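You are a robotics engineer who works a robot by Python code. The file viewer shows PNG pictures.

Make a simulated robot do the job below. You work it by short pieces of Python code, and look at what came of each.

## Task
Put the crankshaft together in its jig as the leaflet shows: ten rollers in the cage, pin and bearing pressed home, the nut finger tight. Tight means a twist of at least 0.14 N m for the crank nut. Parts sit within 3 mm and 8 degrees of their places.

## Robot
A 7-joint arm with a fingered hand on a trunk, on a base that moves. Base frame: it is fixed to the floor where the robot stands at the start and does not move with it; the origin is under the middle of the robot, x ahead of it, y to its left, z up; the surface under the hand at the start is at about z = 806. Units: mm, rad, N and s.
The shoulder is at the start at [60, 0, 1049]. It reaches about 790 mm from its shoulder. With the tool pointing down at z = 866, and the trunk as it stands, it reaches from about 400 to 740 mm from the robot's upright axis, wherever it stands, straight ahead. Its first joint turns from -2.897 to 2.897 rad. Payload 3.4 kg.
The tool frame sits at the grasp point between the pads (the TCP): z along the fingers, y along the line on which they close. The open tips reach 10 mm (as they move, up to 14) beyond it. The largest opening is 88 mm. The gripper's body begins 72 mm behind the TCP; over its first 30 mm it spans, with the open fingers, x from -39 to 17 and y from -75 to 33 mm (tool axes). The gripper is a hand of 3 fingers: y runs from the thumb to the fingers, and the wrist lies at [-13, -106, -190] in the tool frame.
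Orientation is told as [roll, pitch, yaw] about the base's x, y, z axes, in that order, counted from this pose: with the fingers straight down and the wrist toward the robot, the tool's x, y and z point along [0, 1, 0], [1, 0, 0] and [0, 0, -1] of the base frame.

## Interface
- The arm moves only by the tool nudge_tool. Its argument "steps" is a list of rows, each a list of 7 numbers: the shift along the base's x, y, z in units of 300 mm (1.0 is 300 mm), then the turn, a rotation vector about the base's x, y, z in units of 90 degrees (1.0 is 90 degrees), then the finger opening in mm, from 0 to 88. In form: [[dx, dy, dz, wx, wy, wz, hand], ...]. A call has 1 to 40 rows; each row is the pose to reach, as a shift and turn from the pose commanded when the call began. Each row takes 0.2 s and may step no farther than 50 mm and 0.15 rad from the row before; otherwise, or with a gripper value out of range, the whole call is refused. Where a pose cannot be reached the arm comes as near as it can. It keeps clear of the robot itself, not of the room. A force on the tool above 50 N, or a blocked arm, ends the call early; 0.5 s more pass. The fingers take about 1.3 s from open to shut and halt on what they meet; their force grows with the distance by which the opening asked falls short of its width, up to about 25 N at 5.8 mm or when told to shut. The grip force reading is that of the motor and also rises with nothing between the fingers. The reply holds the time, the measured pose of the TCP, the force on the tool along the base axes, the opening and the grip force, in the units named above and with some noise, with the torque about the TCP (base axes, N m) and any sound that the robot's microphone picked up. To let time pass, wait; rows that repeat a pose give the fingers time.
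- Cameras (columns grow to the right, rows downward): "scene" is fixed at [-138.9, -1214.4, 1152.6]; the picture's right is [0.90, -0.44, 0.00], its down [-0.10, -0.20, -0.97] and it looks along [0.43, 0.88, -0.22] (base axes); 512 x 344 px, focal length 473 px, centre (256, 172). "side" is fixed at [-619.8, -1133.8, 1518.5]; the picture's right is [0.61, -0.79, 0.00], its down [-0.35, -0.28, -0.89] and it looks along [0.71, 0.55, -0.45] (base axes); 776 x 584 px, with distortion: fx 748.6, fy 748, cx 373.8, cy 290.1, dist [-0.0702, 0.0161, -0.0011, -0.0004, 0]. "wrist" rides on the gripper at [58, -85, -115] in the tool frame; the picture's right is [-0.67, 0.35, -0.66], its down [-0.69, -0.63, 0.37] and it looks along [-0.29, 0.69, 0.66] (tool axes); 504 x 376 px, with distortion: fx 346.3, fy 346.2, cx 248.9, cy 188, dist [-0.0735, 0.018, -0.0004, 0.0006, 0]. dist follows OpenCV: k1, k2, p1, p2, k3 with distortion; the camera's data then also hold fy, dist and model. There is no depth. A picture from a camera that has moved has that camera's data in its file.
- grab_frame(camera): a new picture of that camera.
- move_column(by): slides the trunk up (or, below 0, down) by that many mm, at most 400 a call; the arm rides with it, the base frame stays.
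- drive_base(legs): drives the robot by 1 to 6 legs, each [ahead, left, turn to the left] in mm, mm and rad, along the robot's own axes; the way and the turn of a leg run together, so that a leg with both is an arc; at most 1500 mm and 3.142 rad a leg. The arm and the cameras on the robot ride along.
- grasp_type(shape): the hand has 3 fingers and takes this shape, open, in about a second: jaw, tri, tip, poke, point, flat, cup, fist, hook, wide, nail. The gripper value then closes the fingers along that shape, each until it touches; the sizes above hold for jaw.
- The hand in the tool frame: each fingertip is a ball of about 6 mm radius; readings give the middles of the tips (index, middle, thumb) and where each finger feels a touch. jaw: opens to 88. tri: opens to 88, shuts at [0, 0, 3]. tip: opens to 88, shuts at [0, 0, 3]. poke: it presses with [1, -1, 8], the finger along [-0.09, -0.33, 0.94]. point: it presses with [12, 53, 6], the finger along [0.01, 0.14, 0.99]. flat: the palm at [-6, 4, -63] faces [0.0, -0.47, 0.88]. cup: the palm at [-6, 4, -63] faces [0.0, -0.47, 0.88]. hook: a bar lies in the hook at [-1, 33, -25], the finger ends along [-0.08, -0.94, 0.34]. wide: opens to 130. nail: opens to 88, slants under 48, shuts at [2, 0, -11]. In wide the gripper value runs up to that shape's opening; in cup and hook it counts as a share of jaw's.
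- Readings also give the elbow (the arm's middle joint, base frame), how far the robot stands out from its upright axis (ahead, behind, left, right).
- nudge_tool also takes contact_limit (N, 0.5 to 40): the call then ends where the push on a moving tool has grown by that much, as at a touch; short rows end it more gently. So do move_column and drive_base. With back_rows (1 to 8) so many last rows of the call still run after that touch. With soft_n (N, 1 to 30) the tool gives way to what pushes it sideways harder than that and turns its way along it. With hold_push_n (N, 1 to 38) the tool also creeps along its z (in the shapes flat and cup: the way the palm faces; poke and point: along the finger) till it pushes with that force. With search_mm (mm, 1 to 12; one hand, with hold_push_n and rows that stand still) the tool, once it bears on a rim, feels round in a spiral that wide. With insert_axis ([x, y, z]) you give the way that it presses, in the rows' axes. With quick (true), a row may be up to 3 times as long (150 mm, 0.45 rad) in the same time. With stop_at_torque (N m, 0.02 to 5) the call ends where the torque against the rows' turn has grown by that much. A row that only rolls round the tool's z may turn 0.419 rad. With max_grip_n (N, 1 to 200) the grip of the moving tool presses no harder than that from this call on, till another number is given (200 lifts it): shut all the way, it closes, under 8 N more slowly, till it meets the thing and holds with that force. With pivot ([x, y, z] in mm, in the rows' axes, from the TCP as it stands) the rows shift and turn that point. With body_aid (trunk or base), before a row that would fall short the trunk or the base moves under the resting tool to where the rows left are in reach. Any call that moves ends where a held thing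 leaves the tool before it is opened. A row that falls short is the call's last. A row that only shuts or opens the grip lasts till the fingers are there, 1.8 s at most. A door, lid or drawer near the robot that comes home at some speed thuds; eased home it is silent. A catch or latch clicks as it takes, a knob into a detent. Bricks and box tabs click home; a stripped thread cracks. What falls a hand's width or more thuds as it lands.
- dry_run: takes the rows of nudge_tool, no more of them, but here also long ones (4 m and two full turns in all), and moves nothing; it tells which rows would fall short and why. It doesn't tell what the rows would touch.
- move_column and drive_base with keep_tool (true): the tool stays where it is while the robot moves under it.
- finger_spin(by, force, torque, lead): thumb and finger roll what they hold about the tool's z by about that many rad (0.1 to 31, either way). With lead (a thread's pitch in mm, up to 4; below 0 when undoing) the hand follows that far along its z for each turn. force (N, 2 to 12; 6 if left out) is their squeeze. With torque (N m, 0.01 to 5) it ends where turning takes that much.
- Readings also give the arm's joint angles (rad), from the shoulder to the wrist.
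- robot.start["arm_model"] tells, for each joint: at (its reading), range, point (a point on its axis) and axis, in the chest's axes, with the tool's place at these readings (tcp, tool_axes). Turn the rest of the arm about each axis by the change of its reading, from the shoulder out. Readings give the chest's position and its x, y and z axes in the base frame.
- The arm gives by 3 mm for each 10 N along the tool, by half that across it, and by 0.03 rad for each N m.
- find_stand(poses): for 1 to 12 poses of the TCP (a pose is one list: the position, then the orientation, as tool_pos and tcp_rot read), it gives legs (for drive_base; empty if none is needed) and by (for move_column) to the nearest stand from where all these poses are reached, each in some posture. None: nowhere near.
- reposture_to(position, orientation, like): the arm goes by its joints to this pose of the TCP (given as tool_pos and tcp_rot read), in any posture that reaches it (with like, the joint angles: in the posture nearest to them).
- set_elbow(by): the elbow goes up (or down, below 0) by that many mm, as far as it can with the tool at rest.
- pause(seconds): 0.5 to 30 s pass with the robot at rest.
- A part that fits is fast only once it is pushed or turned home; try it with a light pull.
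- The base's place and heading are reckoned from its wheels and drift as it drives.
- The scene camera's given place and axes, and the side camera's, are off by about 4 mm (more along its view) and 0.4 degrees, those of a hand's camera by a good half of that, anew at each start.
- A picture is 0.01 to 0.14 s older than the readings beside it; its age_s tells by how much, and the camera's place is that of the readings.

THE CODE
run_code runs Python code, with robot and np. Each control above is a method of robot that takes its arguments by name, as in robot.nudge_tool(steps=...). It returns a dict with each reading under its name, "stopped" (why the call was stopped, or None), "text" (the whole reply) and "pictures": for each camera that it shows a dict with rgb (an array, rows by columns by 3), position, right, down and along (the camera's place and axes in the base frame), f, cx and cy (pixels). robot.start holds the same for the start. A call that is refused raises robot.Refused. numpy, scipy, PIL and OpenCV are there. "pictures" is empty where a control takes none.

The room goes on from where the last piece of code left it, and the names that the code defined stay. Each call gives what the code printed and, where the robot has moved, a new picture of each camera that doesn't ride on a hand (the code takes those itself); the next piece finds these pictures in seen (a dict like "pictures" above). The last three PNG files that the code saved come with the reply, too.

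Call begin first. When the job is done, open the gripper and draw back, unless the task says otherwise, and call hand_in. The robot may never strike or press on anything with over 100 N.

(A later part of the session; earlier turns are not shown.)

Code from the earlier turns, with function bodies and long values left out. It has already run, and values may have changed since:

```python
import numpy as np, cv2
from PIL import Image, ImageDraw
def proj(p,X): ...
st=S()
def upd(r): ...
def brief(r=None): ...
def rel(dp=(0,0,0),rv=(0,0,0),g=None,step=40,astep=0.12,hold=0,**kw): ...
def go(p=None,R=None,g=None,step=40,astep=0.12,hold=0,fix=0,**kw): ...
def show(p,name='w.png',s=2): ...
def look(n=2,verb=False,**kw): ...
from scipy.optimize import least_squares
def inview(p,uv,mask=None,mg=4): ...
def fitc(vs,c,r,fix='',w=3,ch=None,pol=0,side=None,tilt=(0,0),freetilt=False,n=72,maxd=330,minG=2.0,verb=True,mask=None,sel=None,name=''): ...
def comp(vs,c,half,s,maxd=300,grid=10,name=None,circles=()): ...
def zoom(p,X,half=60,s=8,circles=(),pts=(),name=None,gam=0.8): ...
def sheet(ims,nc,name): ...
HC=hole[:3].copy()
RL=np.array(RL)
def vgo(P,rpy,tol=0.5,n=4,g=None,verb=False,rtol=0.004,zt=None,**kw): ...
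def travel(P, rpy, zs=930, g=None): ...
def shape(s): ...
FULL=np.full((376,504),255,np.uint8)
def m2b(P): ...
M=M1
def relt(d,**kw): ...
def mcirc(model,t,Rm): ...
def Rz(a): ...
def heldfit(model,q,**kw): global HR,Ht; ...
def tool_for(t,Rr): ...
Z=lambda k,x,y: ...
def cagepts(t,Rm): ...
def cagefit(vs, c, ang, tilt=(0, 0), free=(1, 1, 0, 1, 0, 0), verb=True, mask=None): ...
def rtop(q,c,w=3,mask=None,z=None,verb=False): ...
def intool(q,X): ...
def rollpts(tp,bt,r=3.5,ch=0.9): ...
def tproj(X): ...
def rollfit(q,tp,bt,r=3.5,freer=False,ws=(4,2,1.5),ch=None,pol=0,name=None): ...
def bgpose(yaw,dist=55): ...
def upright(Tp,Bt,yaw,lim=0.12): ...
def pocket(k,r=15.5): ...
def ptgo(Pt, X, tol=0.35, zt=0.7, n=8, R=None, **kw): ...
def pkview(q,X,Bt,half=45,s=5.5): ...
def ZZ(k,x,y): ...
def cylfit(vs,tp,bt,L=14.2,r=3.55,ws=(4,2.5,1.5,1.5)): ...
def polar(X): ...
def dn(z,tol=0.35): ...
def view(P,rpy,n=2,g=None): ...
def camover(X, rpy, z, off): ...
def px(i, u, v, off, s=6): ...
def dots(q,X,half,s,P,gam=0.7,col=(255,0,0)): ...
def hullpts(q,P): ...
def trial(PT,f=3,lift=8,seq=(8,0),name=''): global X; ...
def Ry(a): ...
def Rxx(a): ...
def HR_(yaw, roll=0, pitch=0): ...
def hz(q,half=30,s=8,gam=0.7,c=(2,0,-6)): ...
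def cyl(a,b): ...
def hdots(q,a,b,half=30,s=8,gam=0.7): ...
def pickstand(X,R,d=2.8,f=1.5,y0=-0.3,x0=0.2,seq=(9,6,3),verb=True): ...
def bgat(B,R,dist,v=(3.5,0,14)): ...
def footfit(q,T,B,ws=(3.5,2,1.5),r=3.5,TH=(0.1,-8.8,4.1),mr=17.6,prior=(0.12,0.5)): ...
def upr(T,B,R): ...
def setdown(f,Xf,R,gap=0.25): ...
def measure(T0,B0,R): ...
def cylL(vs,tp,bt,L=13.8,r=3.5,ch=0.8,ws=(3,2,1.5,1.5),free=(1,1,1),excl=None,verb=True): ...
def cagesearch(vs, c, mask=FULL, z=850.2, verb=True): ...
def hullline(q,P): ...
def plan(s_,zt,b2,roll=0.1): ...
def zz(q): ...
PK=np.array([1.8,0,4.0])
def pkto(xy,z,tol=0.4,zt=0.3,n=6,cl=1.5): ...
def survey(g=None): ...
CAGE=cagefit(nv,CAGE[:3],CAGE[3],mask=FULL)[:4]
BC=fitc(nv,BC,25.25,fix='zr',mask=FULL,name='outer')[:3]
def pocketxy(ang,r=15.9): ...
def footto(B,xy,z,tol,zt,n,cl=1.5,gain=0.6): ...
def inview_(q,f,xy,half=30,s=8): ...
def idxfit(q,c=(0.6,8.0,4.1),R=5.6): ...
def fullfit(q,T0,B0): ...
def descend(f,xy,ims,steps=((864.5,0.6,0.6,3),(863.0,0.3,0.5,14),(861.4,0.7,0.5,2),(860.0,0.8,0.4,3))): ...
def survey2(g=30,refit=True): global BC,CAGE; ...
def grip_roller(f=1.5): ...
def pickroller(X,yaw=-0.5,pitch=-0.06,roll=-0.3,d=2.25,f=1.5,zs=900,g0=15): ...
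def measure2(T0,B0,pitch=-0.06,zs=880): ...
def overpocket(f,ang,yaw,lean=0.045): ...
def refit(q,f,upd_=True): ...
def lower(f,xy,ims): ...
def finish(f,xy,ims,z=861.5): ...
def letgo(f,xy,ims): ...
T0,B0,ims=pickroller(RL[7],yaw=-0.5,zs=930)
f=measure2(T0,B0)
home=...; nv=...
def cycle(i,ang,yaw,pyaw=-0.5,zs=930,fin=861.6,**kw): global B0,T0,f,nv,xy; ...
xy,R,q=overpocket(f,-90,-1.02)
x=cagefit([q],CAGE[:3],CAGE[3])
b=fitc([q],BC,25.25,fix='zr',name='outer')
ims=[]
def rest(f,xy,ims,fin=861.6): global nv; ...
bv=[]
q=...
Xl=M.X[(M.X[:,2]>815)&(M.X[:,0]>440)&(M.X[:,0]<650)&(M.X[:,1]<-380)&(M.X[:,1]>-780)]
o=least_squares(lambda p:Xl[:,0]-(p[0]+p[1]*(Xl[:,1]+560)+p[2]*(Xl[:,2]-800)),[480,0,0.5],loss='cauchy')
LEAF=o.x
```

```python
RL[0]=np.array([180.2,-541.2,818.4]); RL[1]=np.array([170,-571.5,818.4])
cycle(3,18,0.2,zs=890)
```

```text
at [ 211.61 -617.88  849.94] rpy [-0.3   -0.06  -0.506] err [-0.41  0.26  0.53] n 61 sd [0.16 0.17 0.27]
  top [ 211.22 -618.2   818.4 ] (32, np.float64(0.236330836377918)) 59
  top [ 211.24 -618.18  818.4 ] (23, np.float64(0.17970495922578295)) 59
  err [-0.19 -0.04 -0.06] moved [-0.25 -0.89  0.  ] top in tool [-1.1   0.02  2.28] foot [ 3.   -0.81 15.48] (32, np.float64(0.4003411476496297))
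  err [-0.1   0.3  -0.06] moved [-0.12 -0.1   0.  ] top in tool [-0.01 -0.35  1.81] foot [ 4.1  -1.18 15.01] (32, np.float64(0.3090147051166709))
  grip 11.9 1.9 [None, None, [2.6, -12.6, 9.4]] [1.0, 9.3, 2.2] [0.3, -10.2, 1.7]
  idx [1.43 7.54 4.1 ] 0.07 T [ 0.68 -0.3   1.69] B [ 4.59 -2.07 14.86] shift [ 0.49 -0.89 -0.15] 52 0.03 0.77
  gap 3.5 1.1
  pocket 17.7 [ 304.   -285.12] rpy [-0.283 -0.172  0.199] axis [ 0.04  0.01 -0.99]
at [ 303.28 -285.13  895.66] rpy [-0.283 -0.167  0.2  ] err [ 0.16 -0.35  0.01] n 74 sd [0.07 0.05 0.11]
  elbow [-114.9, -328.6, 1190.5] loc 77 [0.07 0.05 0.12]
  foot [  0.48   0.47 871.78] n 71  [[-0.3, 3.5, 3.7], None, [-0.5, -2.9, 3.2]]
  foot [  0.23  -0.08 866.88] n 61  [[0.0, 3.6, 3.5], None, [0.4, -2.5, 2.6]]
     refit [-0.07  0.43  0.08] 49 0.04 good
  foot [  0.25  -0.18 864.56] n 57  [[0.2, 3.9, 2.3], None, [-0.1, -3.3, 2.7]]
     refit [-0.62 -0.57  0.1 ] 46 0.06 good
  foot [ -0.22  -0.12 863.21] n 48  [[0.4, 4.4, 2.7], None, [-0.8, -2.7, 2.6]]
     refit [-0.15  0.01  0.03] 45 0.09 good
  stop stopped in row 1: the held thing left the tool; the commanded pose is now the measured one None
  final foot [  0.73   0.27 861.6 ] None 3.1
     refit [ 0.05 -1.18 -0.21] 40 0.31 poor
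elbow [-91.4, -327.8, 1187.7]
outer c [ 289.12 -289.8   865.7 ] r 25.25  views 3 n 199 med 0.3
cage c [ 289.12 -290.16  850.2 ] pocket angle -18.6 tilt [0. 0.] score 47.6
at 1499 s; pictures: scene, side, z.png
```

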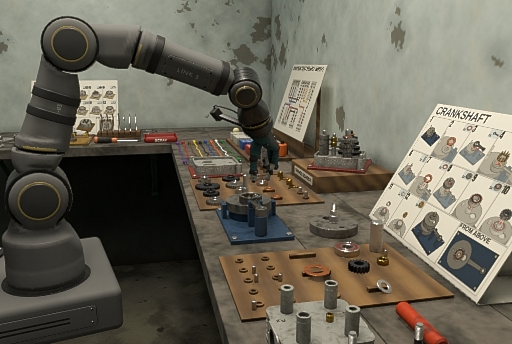

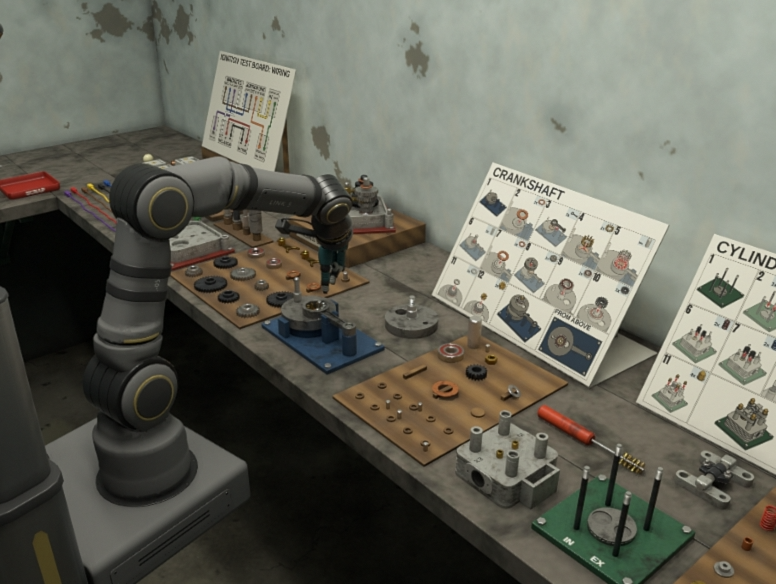

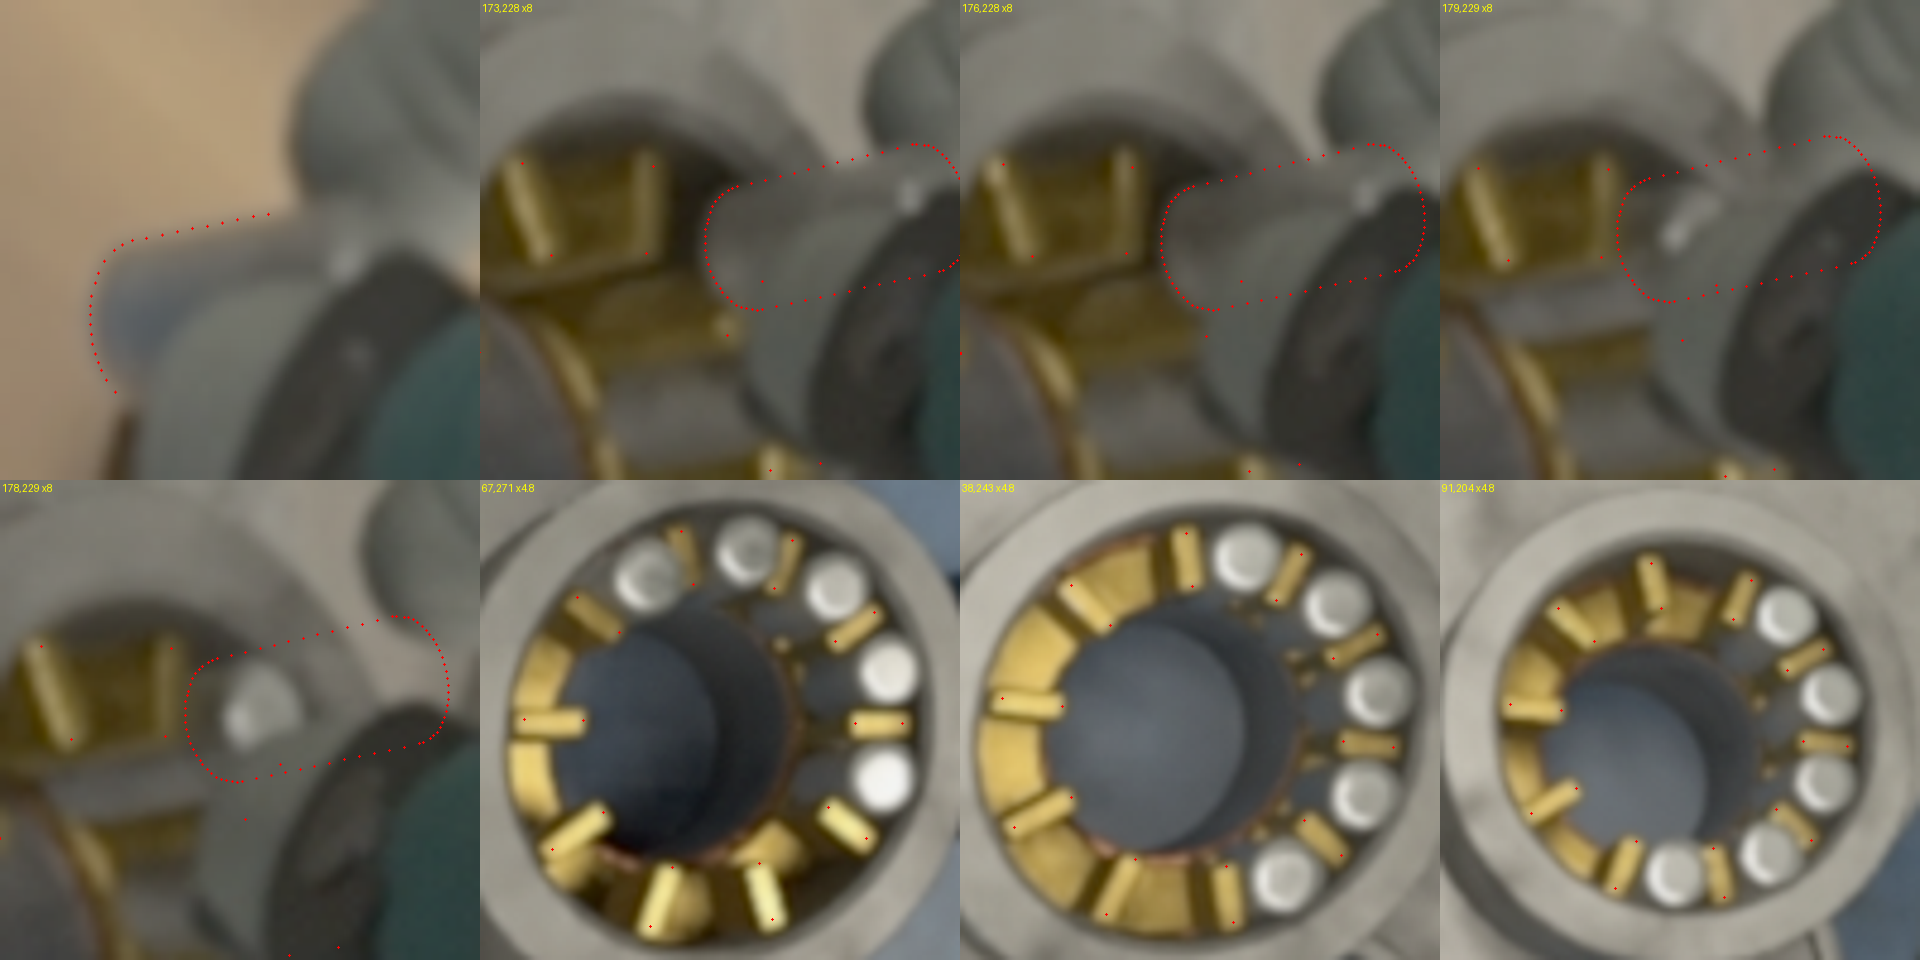

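```python
def grip_roller(f=1.5):
    for g in (11,8,5,2): rel(g=g,hold=2,max_grip_n=f)
    upd(robot.pause(seconds=0.6)); t=st.r.get('touch'); print('  grip',st.r['finger_gap'],st.r['grip_force'],t,st.r['fingertips'][0],st.r['fingertips'][2])
    return 3.2<st.r['finger_gap']<7.6 and t is not None and bool(t[0]) and bool(t[2])
def cycle(i,ang,yaw,pyaw=-0.5,zs=930,nmin=35,**kw):
    global f,xy,nv,T0,B0
    T0,B0,ims=pickroller(RL[i],yaw=pyaw,zs=zs,**kw); f=measure2(T0,B0); ims=[f['im'].resize((480,480))]
    if f['n']<30 or f['med']>0.12 or np.linalg.norm(f['B']-B0)>2.6: sheet(ims,1,'z.png'); raise RuntimeError('in-hand fit')
    xy,R,q=overpocket(f,ang,yaw); x=cagefit([q],CAGE[:3],CAGE[3]); print('  elbow',st.r['elbow'],'loc',q['n'],q['sd'].round(2),'cage diff',(x[:2]-CAGE[:2]).round(2))
    if q['n']<nmin or np.linalg.norm(x[:2]-CAGE[:2])>0.6: sheet(ims,1,'z.png'); show(q); raise RuntimeError('localisation')
    rest(f,xy,ims)
cycle(2,54,0.55,pyaw=-0.4)
```

```text
at [ 206.58 -584.78  850.82] rpy [-0.302 -0.058 -0.395] err [-0.23  0.07 -0.35] n 77 sd [0.17 0.2  0.24]
  top [ 206.42 -585.58  818.4 ] (32, np.float64(0.3060352131012347)) 66
  top [ 206.29 -585.76  818.4 ] (32, np.float64(0.21999194857075507)) 61
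  err [-0.18 -0.22 -0.11] moved [-0.09  0.09  0.  ] top in tool [-0.45 -0.33  2.  ] foot [ 3.67 -1.13 15.2 ] (32, np.float64(0.45742113947468355))
  grip 5.4 1.5 [[-0.2, 2.7, 2.6], None, [-1.0, -4.3, 2.6]] [0.9, 7.8, 3.1] [0.0, -9.1, 1.9]
  idx [1.41 6.88 4.1 ] 0.05 T [-0.13 -1.33  2.05] B [ 3.25 -1.5  15.4 ] shift [-0.42 -0.37  0.19] 46 0.06 0.8
  gap 5.4 1.3
  pocket 53.4 [ 298.69 -277.25] rpy [-0.232 -0.054  0.549] axis [ 0.03  0.04 -0.98]
at [ 298.84 -276.23  896.47] rpy [-0.234 -0.055  0.544] err [ 0.22 -0.37 -0.68] n 82 sd [0.08 0.04 0.13]
cage c [ 289.09 -290.04  850.2 ] pocket angle -18.1 tilt [0. 0.] score 21.8
  elbow [-111.0, -325.0, 1191.4] loc 83 [0.08 0.04 0.13] cage diff [-0.02  0.12]
  foot [ -0.46   0.11 872.36] n 70  [[0.2, 2.9, 3.2], None, [-0.7, -4.3, 3.2]]
  foot [  0.14   0.63 867.81] n 69  [[0.3, 2.7, 2.8], None, [-1.7, -4.0, 2.9]]
     refit [-0.1   0.01  0.02] 43 0.08 good
  foot [ -0.18  -0.15 865.09] n 68  [[0.5, 3.5, 3.4], None, [-0.6, -4.0, 3.4]]
     refit [-0.27 -0.27  0.06] 45 0.09 good
  foot [  0.79   0.35 862.19] n 77 stopped in row 1: the held thing left th None
     refit [-2.3   1.41  0.57] 15 0.2 poor
Traceback (most recent call last):
  File "code156", line 12, in <module>
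    cycle(2,54,0.55,pyaw=-0.4)
    ~~~~~^^^^^^^^^^^^^^^^^^^^^
  File "code156", line 11, in cycle
    rest(f,xy,ims)
    ~~~~^^^^^^^^^^
  File "code153", line 6, in rest
    if np.linalg.norm(b[:2]-xy)>0.5 or st.r['finger_gap']<3.0: sheet(ims,4,'z.png'); raise RuntimeError('not centred')
                                                                                     ^^^^^^^^^^^^^^^^^^^^^^^^^^^^^^^^^
RuntimeError: not centred
at 1544 s; pictures: scene, side, z.png
```

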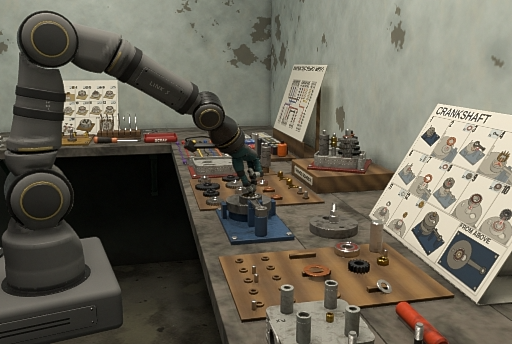

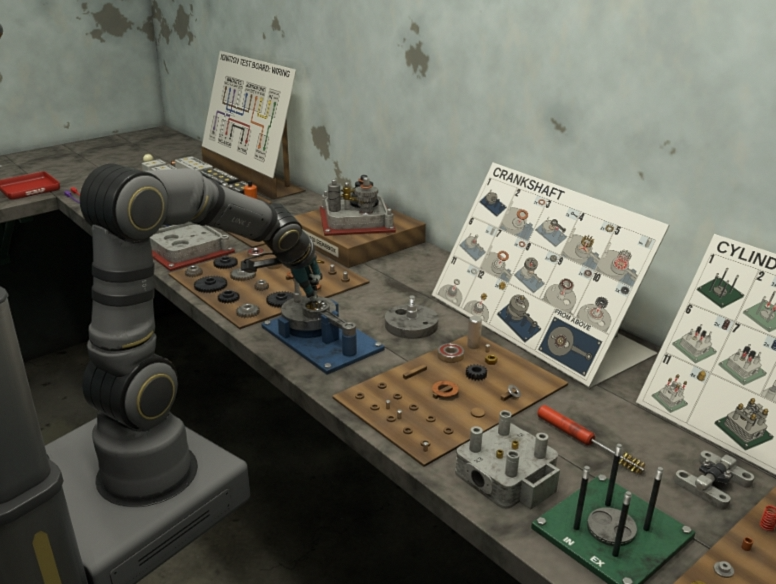

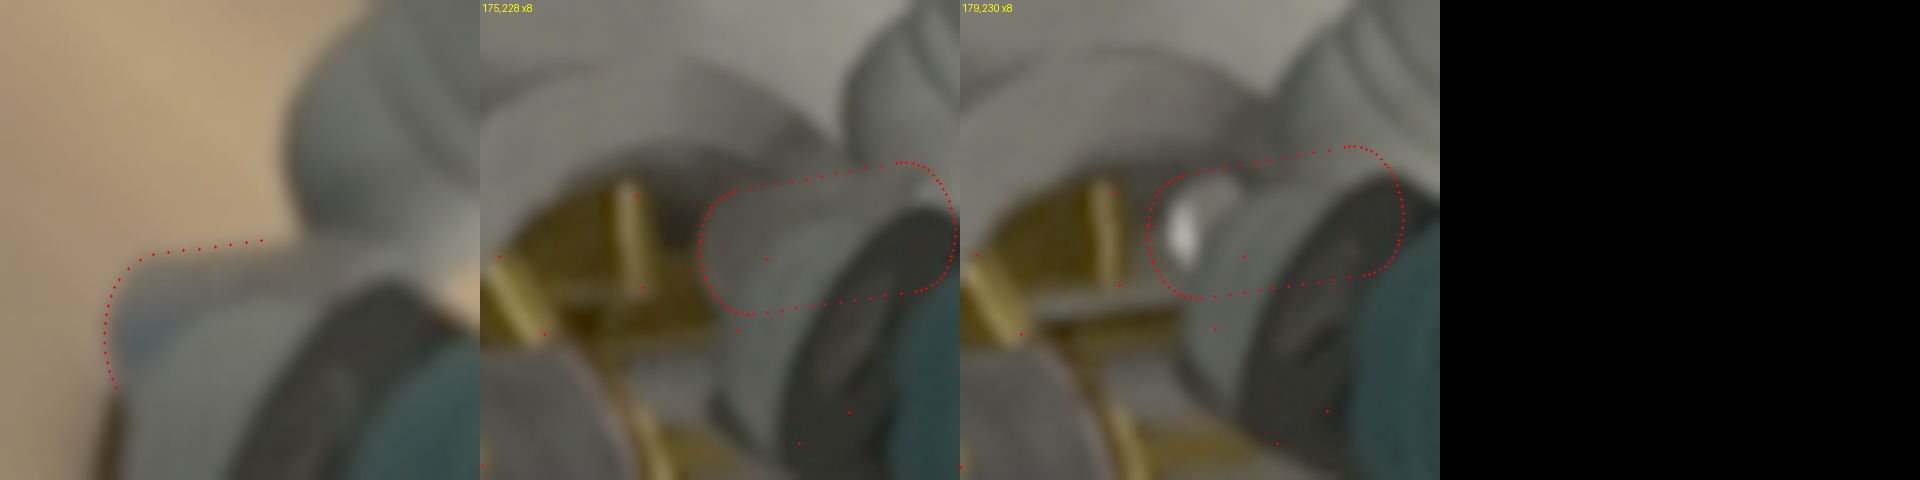

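```python
def rest(f,xy,ims,fin=861.6):
    global nv
    q=lower(f,xy,ims); b=q['P']+q['R']@f['B']; left=st.r.get('touch') is None
    if not left:
        if np.linalg.norm(b[:2]-xy)>0.5 or st.r['finger_gap']<3.0: sheet(ims,4,'z.png'); raise RuntimeError('not centred')
        good,d,q=finish(f,xy,ims,z=fin)
    after(ims)
def after(ims):
    global nv
    letgo(f,xy,ims); home(); nv=survey2()
    ims+=[dots(q,np.r_[BC[:2],862],50,4.8,np.array(cagepts(CAGE[:3],Rz(CAGE[3])))) for q in nv]; sheet(ims,4,'z.png')
after([])
```

```text
elbow [-93.2, -333.5, 1189.8]
outer c [ 289.1  -289.78  865.7 ] r 25.25  views 3 n 201 med 0.28
cage c [ 288.97 -290.14  850.2 ] pocket angle -18.5 tilt [0. 0.] score 47.0
at 1557 s; pictures: scene, side, z.png
```

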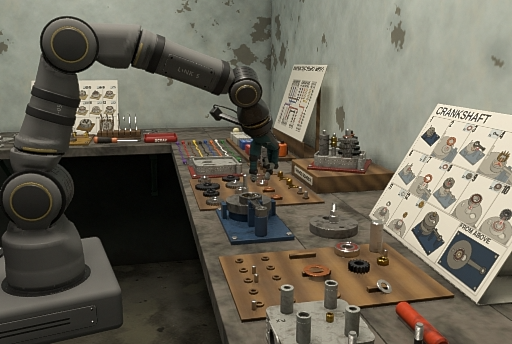

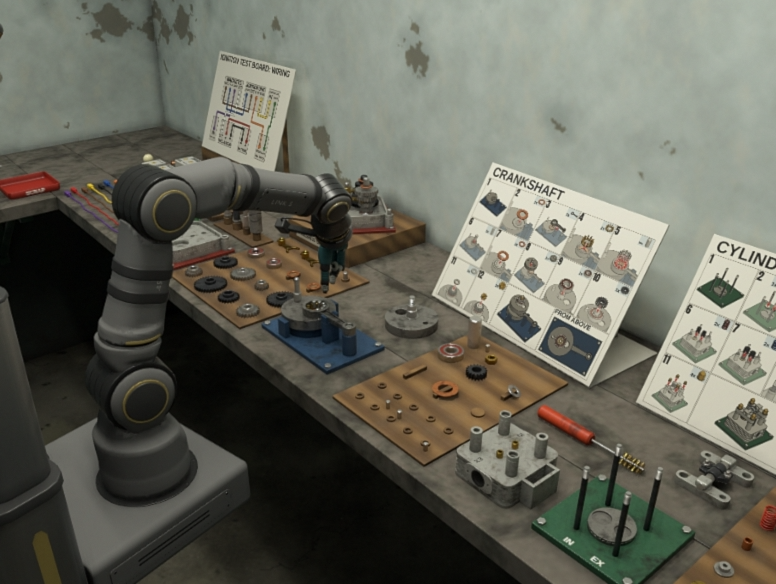

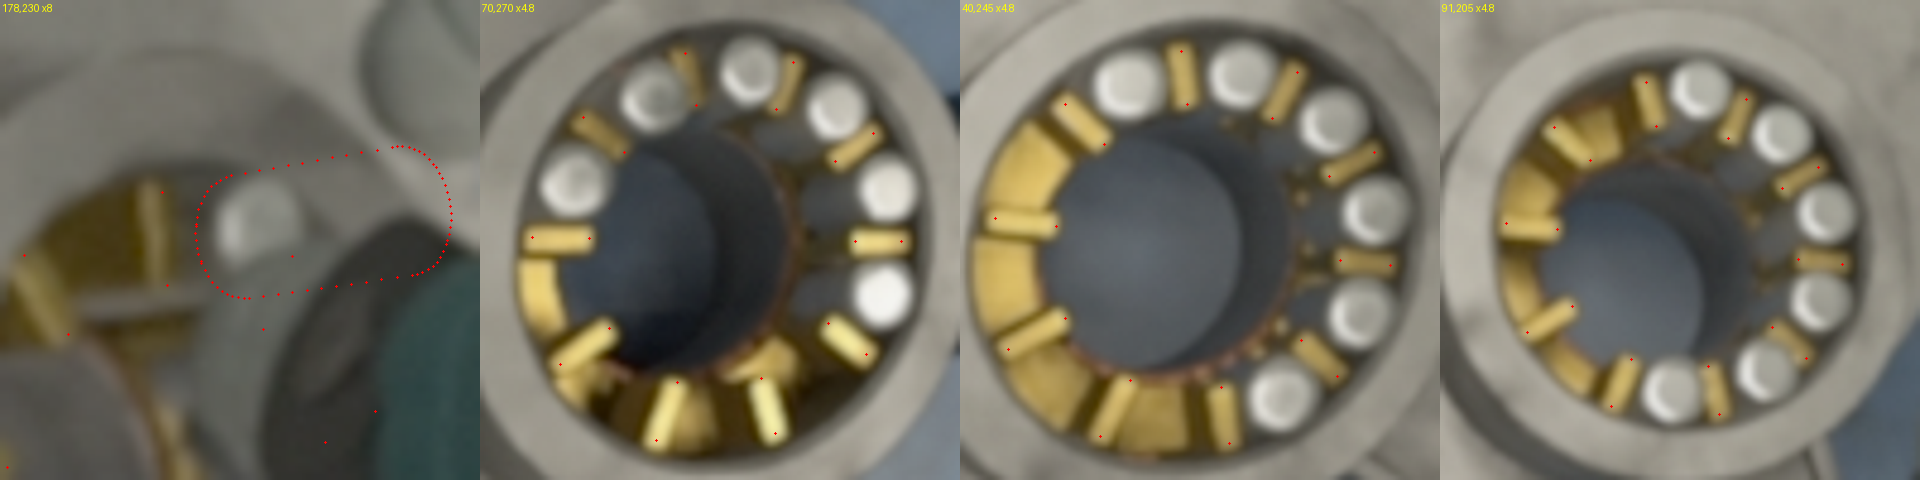

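```python
go([300,-320,930],HR_(-0.2,0,-0.2),hold=0); shape('poke'); Rp=HR_(-0.2,0,-0.38)
a0=CAGE[3]+4*np.pi/5; print(np.degrees(a0)); RR=13.6
def arc(a): return np.array([289.2,-290.05])+RR*np.array([np.cos(a),np.sin(a)])
go(np.r_[arc(a0),900]-Rp@PK,Rp,hold=1,astep=0.09); q=vgo(np.r_[arc(a0),885]-Rp@PK,Rp,tol=0.8)
for z in (875,870,868): q=pkto(arc(a0),z,0.4 if z<873 else 0.7)
rel(hold=5,hold_push_n=1.5); brief(); q=look(n=2); print((q['P']+q['R']@PK).round(2)); ims=[zoom(q,np.r_[BC[:2],862],55,5,gam=0.6)]
a=a0
def turn(da,n=6):
    global a
    q=look(n=1); b=(q['P']+q['R']@PK)[:2]; e=arc(a)-b
    rows=[[float(v) for v in np.r_[(arc(a+da*k/n)-arc(a)+e*0.6*k/n)/300,0,0,0,0,88]] for k in range(1,n+1)]
    upd(robot.nudge_tool(steps=rows+rows[-1:],hold_push_n=1.5)); a+=da; q=look(n=2); b=q['P']+q['R']@PK; d=b[:2]-[289.2,-290.05]
    print('aim',np.degrees(a).round(1),'ball r',np.linalg.norm(d).round(1),'ang',np.degrees(np.arctan2(d[1],d[0])).round(1),'z',b[2].round(2),st.r['ft_force'],st.r['stopped']); return q
for i in range(2): q=turn(np.radians(-20)); ims.append(zoom(q,np.r_[BC[:2],862],55,5,gam=0.6))
sheet(ims,3,'z.png')
```

```text
125.46343410575446
at [ 280.18 -280.41  889.25] rpy [ 0.001 -0.382 -0.2  ] err [-0.68 -0.03 -0.54] n 81 sd [0.09 0.05 0.12]
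ball [ 281.22 -278.8   874.76]  [-0.2, -1.0, 1.0] None
ball [ 281.51 -279.05  869.71]  [-0.3, -0.7, -0.1] None
ball [ 281.21 -278.93  868.03]  [1.2, -0.5, -0.4] None
t 1570.1 pos [278.1, -280.2, 869.6] rot [0.002, -0.381, -0.201] F [-0.02, -0.1, 0.19] T [0.02, 0.0, -0.01] gap 0.1 gf 0.0 stop: None
    joints allow a turn about the tool's z of: [3.316, -6.283]
[ 281.93 -279.1   865.3 ]
aim 105.5 ball r 13.2 ang 107.0 z 863.9 [-2.9, -0.3, 4.1] None
aim 85.5 ball r 13.7 ang 84.7 z 864.83 [-0.3, 0.9, 0.6] None
at 1576 s; pictures: scene, side, z.png
```

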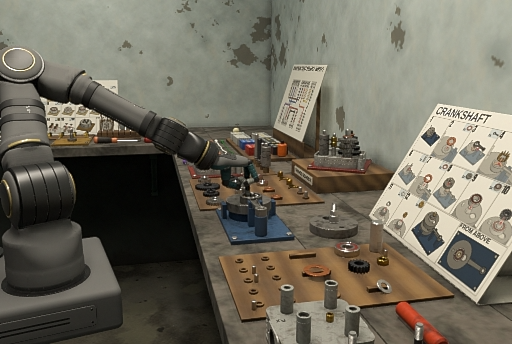

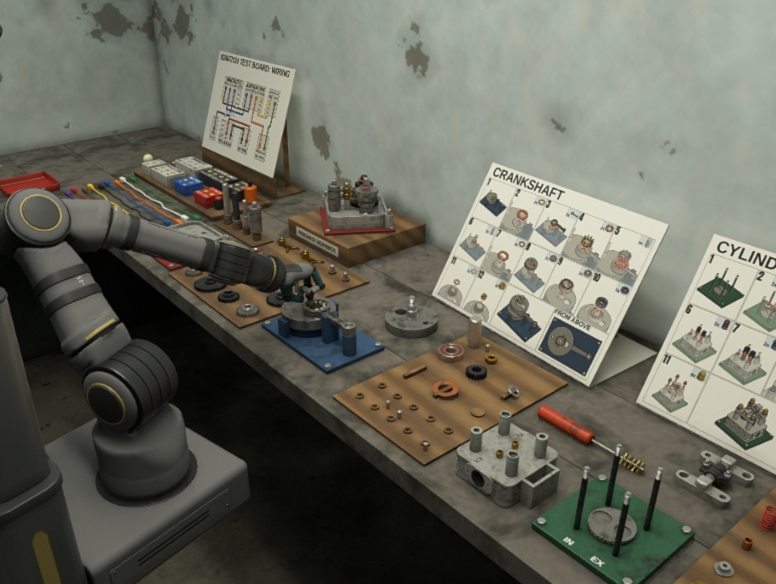

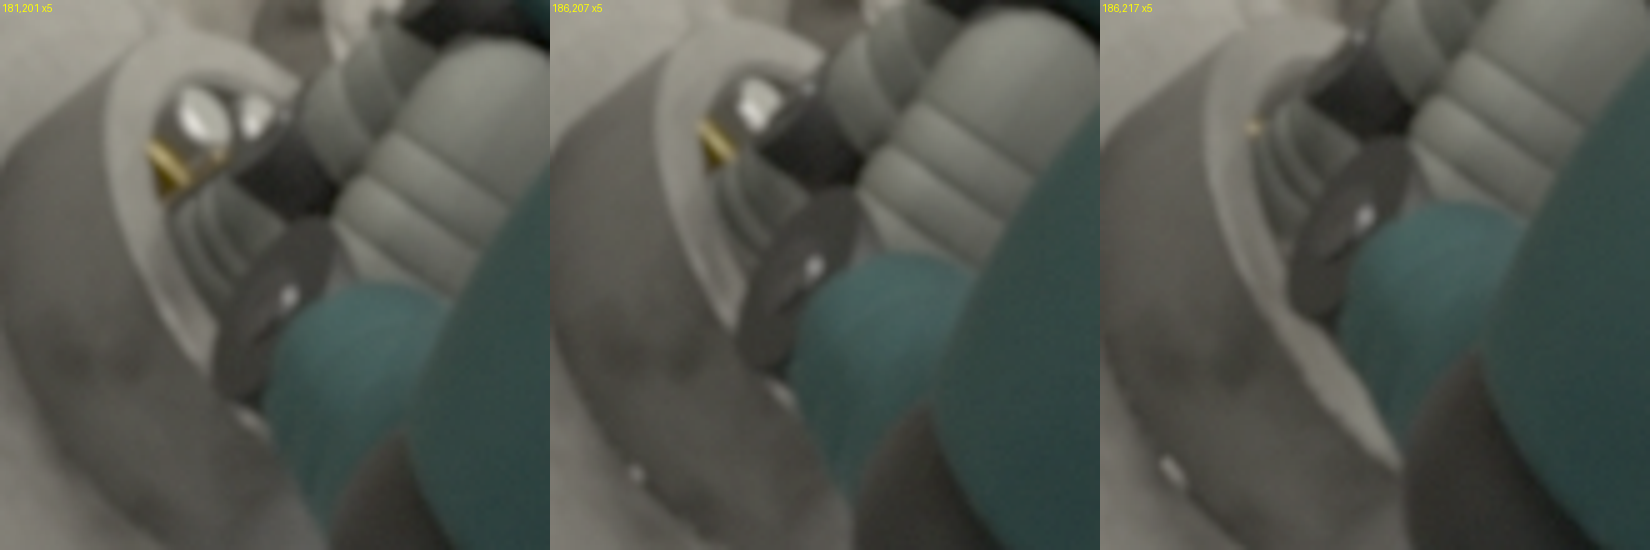

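```python
rel([0,0,6],step=1.5,hold=0); rel([0,0,25],step=6); print(st.r['elbow']); home(); nv=survey2(g=None)
sheet([dots(q,np.r_[BC[:2],862],55,5.5,np.array(cagepts(CAGE[:3],Rz(CAGE[3])))) for q in nv],3,'z.png')
```

```text
[-164.8, -234.0, 1174.4]
elbow [-94.2, -332.6, 1187.2]
outer c [ 290.02 -289.95  865.7 ] r 25.25  views 3 n 200 med 0.29
cage c [ 289.72 -290.41  850.2 ] pocket angle -24.5 tilt [0. 0.] score 45.6
at 1588 s; pictures: scene, side, z.png
```

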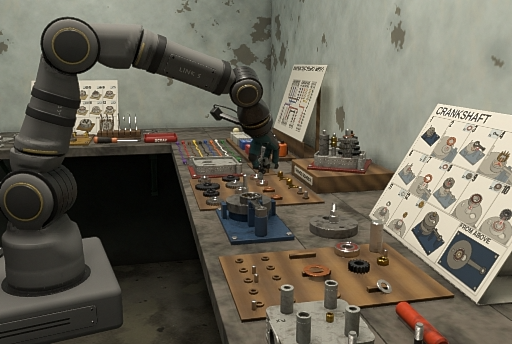

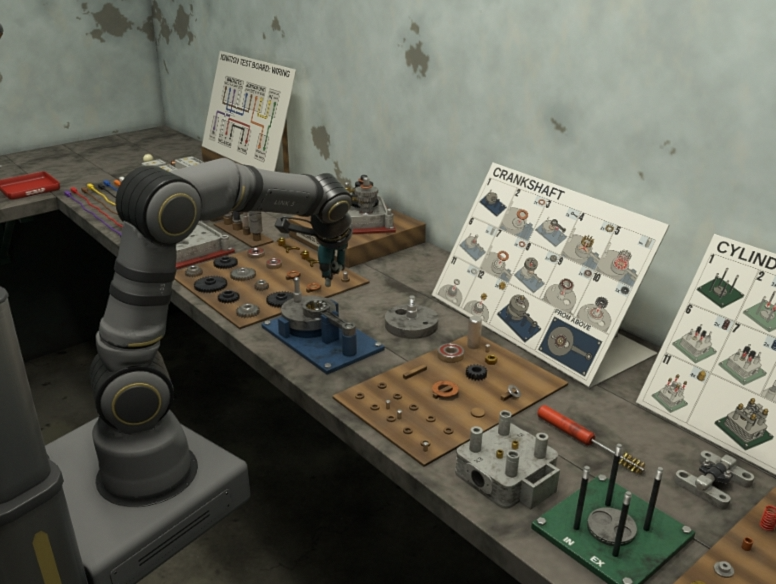

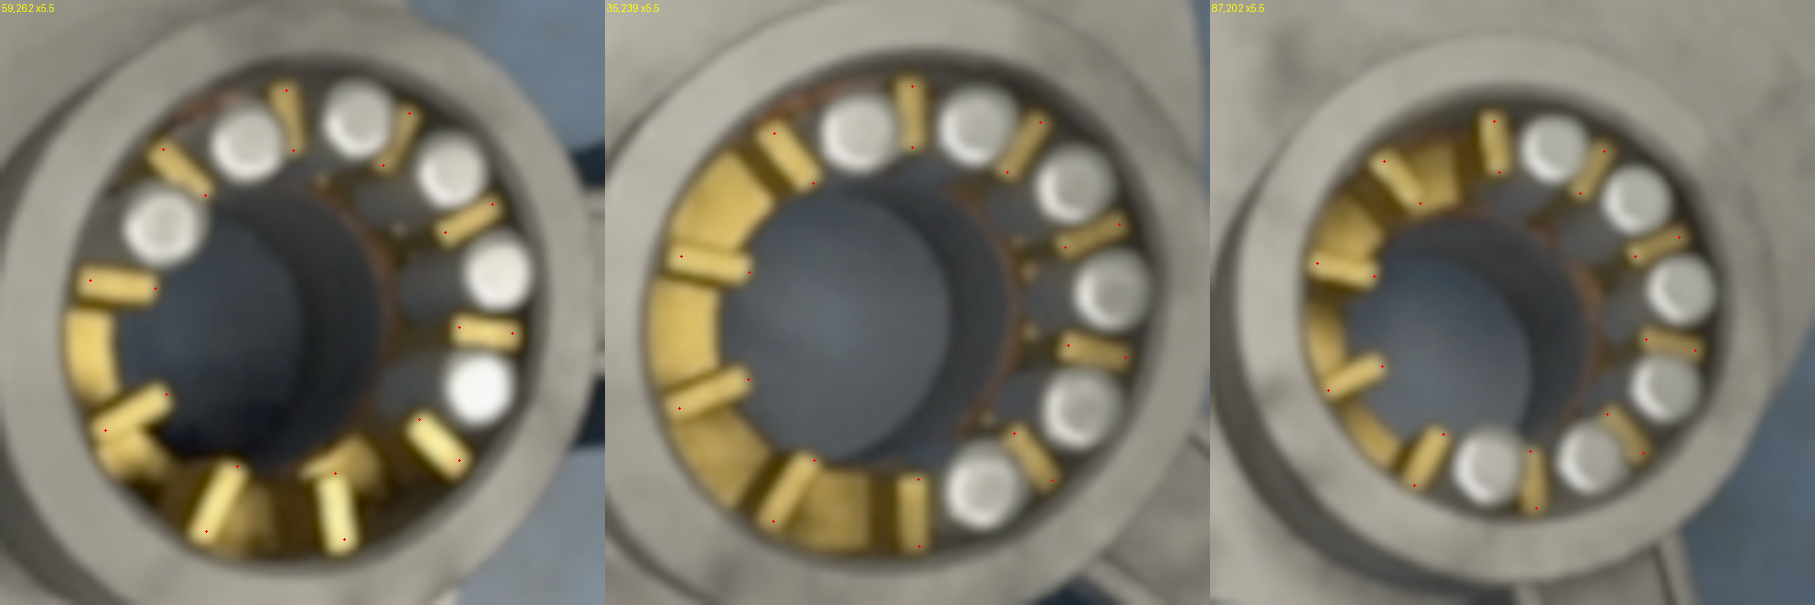

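```python
def rollers(nv,ks):
    o=[]
    for k in ks:
        a=CAGE[3]+k*np.pi/5; c=np.r_[CAGE[:2]+15.7*np.array([np.cos(a),np.sin(a)]),865.1]
        c=fitc(nv,c,2.9,fix='r',w=4,ch=[0,0,1],pol=-1,n=32,mask=FULL,verb=False)[:3]; d=c[:2]-CAGE[:2]; o.append(c)
        print(k,'z',c[2].round(2),'r',np.linalg.norm(d).round(2),'dang',((np.degrees(np.arctan2(d[1],d[0])-a)+180)%360-180).round(1),'r from hole',np.linalg.norm(c[:2]-HC[:2]).round(2),st.fit[1].round(2))
    return o
rollers(nv,range(-3,3))
shape('tip'); rel(g=8,hold=1); ims=[]; tv=[]
for yaw in (1.1,1.6,2.1):
    q=view([285,-280,925],HR_(yaw,-0.28,-0.06)); 
    if q: q=view([285,-280,905],HR_(yaw,-0.28,-0.06)); tv.append(q); x=cagefit([q],CAGE[:3],CAGE[3]); print(yaw,q['n'],q['sd'].round(2),(x[:2]-CAGE[:2]).round(2),st.r['joint angles'],st.r['elbow']); ims.append(Image.fromarray(q['rgb'])); rel([0,0,20])
sheet(ims,3,'z.png')
```

```text
-3 z 864.61 r 15.11 dang 0.1 r from hole 15.28 0.29
-2 z 864.85 r 15.55 dang -0.5 r from hole 15.83 0.26
-1 z 864.99 r 15.55 dang -0.4 r from hole 15.83 0.18
0 z 865.2 r 15.36 dang -0.4 r from hole 15.54 0.2
1 z 865.42 r 14.96 dang 0.8 r from hole 14.97 0.17
2 z 865.29 r 15.12 dang 0.6 r from hole 14.95 0.23
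cage c [ 289.87 -289.84  850.2 ] pocket angle -24.6 tilt [0. 0.] score 19.7
1.1 50 [0.15 0.11 0.24] [0.15 0.57] [0.562, 0.031, 0.449, 1.998, 0.838, 0.778, -1.827] [-96.4, -336.3, 1186.7]
cage c [ 289.6  -290.23  850.2 ] pocket angle -24.7 tilt [0. 0.] score 20.4
1.6 21 [0.16 0.27 0.33] [-0.12  0.17] [0.567, 0.257, 0.44, 1.749, 0.714, 1.143, -2.14] [-48.3, -366.3, 1176.4]
cage c [ 289.65 -290.22  850.2 ] pocket angle -24.8 tilt [0. 0.] score 27.2
2.1 11 [0.1  0.37 0.37] [-0.08  0.18] [0.545, 0.508, 0.527, 1.419, 0.471, 1.491, -2.323] [3.8, -395.5, 1145.5]
at 1601 s; pictures: scene, side, z.png
```

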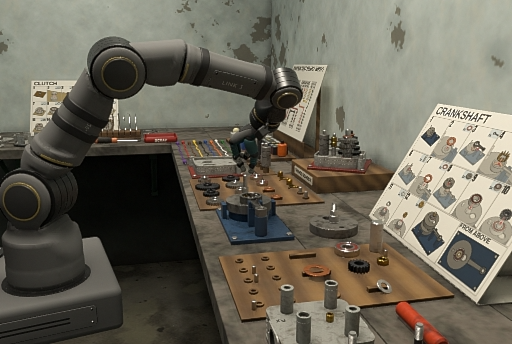

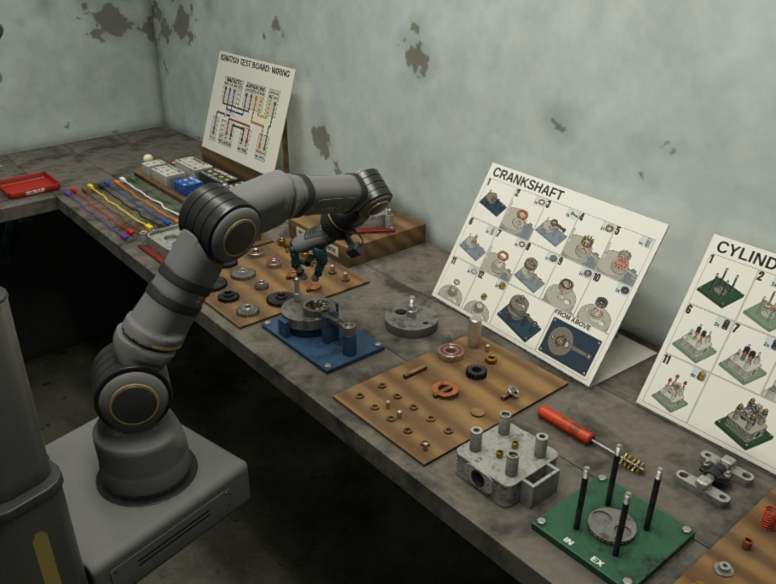

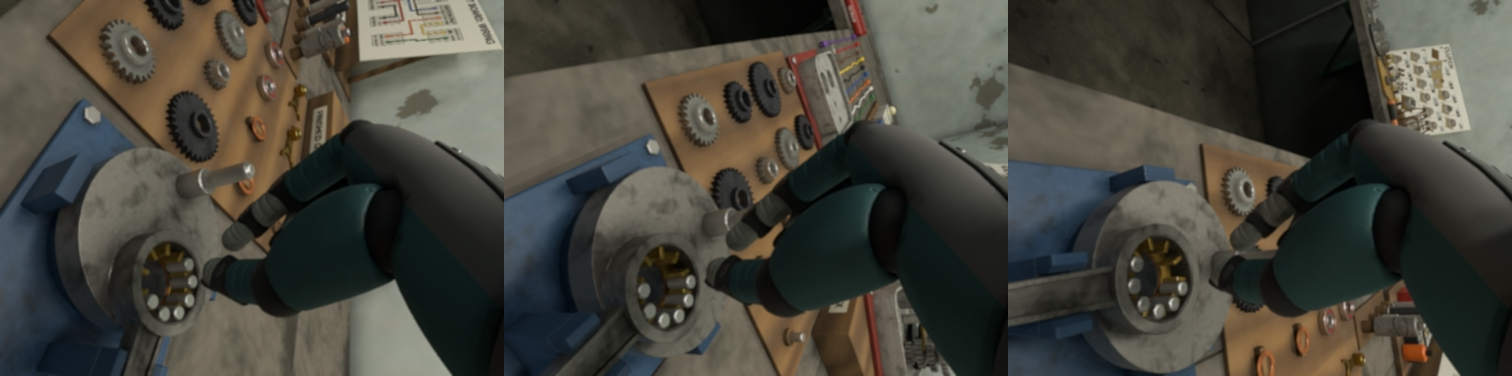

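```python
go([290,-320,940],HR_(0,0,0),hold=0,astep=0.1); home()
def lower(f,xy,ims,near=True):
    for z,tol,zt,n in ((873,0.8,1,3),(869,0.6,0.6,4),(867.2,0.5,0.6,8),(864.6,0.6,0.6,4)):
        footto(f['B'],xy,z,tol,zt,n); q=look(n=3)
        if z<870: refit(q,f,z>867 and z<868)
        if z==867.2: ims.append(inview_(q,f,xy))
    ims.append(inview_(q,f,xy))
    footto(f['B'],xy,863.2,0.3,0.4,25); q=look(n=3); refit(q,f,False); ims.append(inview_(q,f,xy)); return q
T0,B0,ims=pickroller(RL[0],yaw=-0.1,pitch=0.0,zs=930); f=measure2(T0,B0); ims=[f['im'].resize((480,480))]
xy,R,q=overpocket(f,155,-0.43,lean=0.06); x=cagefit([q],CAGE[:3],CAGE[3]); print('  elbow',st.r['elbow'],'loc',q['n'],q['sd'].round(2),'cage diff',(x[:2]-CAGE[:2]).round(2))
q=lower(f,xy,ims); sheet(ims,4,'z.png')
```

```text
elbow [-92.3, -332.4, 1188.1]
at [ 181.51 -540.19  850.56] rpy [-0.301  0.004 -0.098] err [-1.03 -0.3  -0.1 ] n 106 sd [0.29 0.28 0.34]
  top [ 179.96 -540.96  818.4 ] (32, np.float64(0.14859644699553615)) 89
  top [ 180.43 -541.36  818.4 ] (32, np.float64(0.23030528951144547)) 81
  err [-0.23  0.22 -0.06] moved [-0.56 -0.11  0.  ] top in tool [-0.11 -1.02  1.93] foot [ 4.   -0.96 15.16] (32, np.float64(0.3160813559749333))
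  err [-0.    0.01  0.16] moved [-0.03 -0.11  0.  ] top in tool [-0.32 -0.25  1.71] foot [ 3.8  -0.18 14.94] (32, np.float64(0.30305770159971923))
  grip 3.9 2.0 [[1.3, 3.1, 3.7], None, [-0.2, -3.9, 3.8]] [0.9, 8.3, 3.8] [-0.1, -9.0, 1.9]
  idx [1.49 6.63 4.1 ] 0.07 T [ 0.2  -0.81  1.65] B [ 3.57 -0.77 15.06] shift [-0.22 -0.59  0.13] 48 0.04 0.85
  gap 3.9 1.2
  pocket 155.5 [ 275.31 -283.83] rpy [-0.246  0.063 -0.43 ] axis [-0.05  0.02 -0.99]
at [ 276.5  -283.91  894.76] rpy [-0.248  0.06  -0.429] err [ 0.47 -0.45  0.64] n 199 sd [0.04 0.06 0.13]
cage c [ 289.45 -290.02  850.2 ] pocket angle -25.9 tilt [0. 0.] score 20.6
  elbow [-73.3, -321.5, 1184.1] loc 213 [0.04 0.06 0.14] cage diff [-0.28  0.39]
  foot [  0.28  -0.44 872.55] n 202  [[0.9, 2.4, 2.7], None, [0.4, -3.9, 2.6]]
  foot [  0.13   0.2  868.92] n 206  [[1.2, 2.9, 3.4], None, [0.0, -4.3, 3.4]]
     refit [ 0.01 -0.01 -0.01] 49 0.07 good
  foot [  0.1   -0.17 866.91] n 195  [[1.1, 2.6, 2.9], None, [-0.5, -4.3, 2.8]]
     refit [-0.09  0.1   0.02] 47 0.05 good
  foot [  0.14   0.57 864.05] n 198 stopped in row 2: the held thing left th None
     refit [-0.15 -0.79  0.04] 37 0.48 poor
  foot [  0.18   0.17 863.44] n 200  None
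     refit [ 1.5  -0.16 -0.37] 46 0.24 poor
at 1668 s; pictures: scene, side, z.png
```

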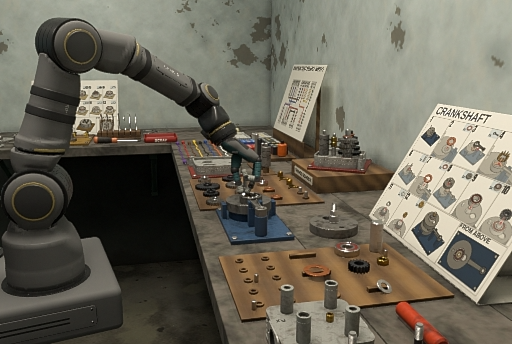

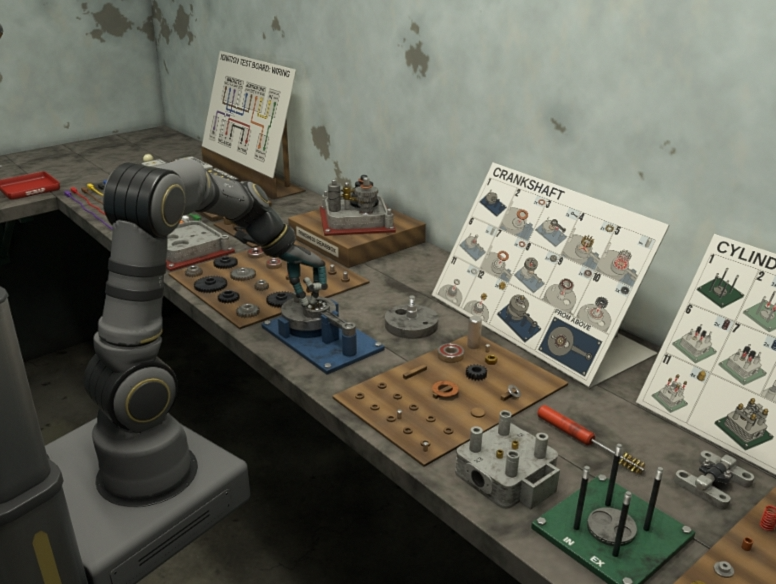

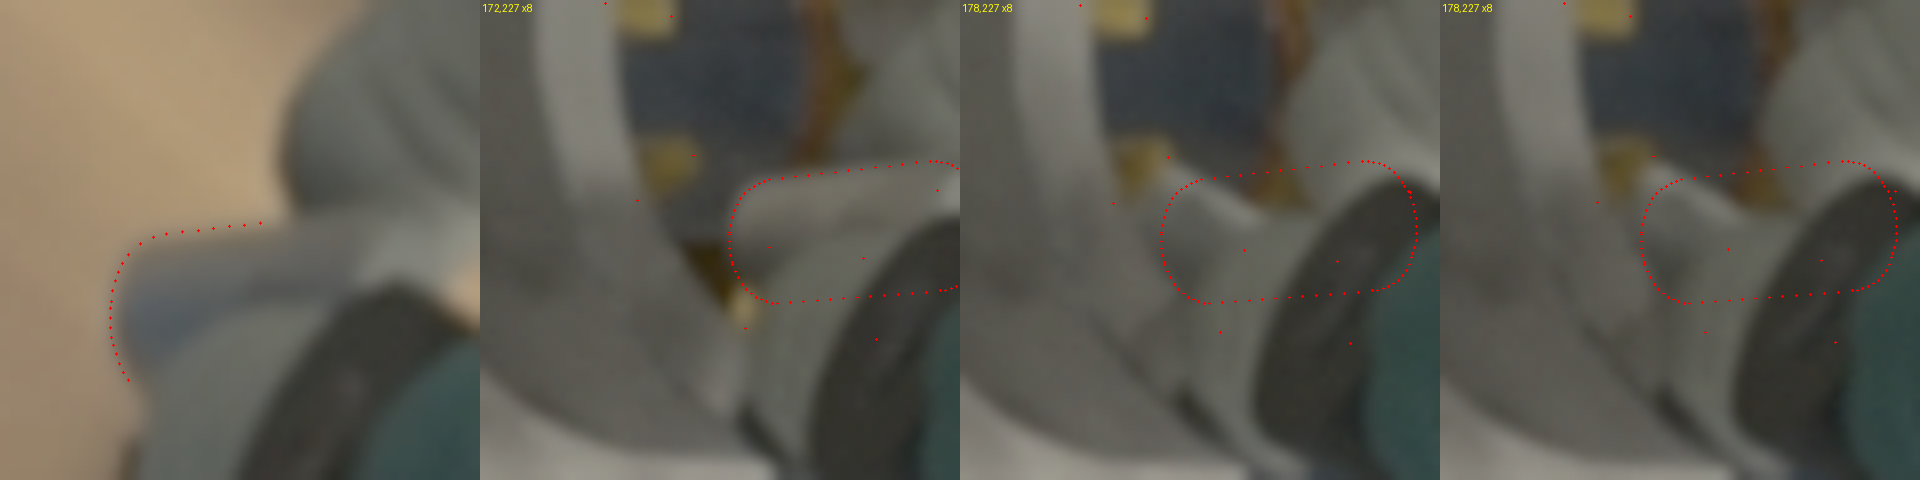

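```python
rel([0,0,6],step=1.5,hold=1); q=look(n=2); ims=[inview_(q,f,xy)]; rel([0,0,25],step=6); rel(g=30,hold=1); nv=survey(g=30)
for q in nv: q['mask']=FULL
BC=fitc(nv,BC,25.25,fix='zr',w=4,mask=FULL,name='outer')[:3]; CAGE=cagesearch(nv,BC)
sheet([dots(q,np.r_[BC[:2],862],55,7,np.array(cagepts(CAGE[:3],Rz(CAGE[3])))) for q in nv],2,'z.png')
```

```text
outer c [ 289.9  -289.93  865.7 ] r 25.25  views 4 n 268 med 0.24
cage c [ 289.79 -290.04  850.2 ] pocket angle -25.2 tilt [0. 0.] score 37.2
at 1683 s; pictures: scene, side, z.png
```

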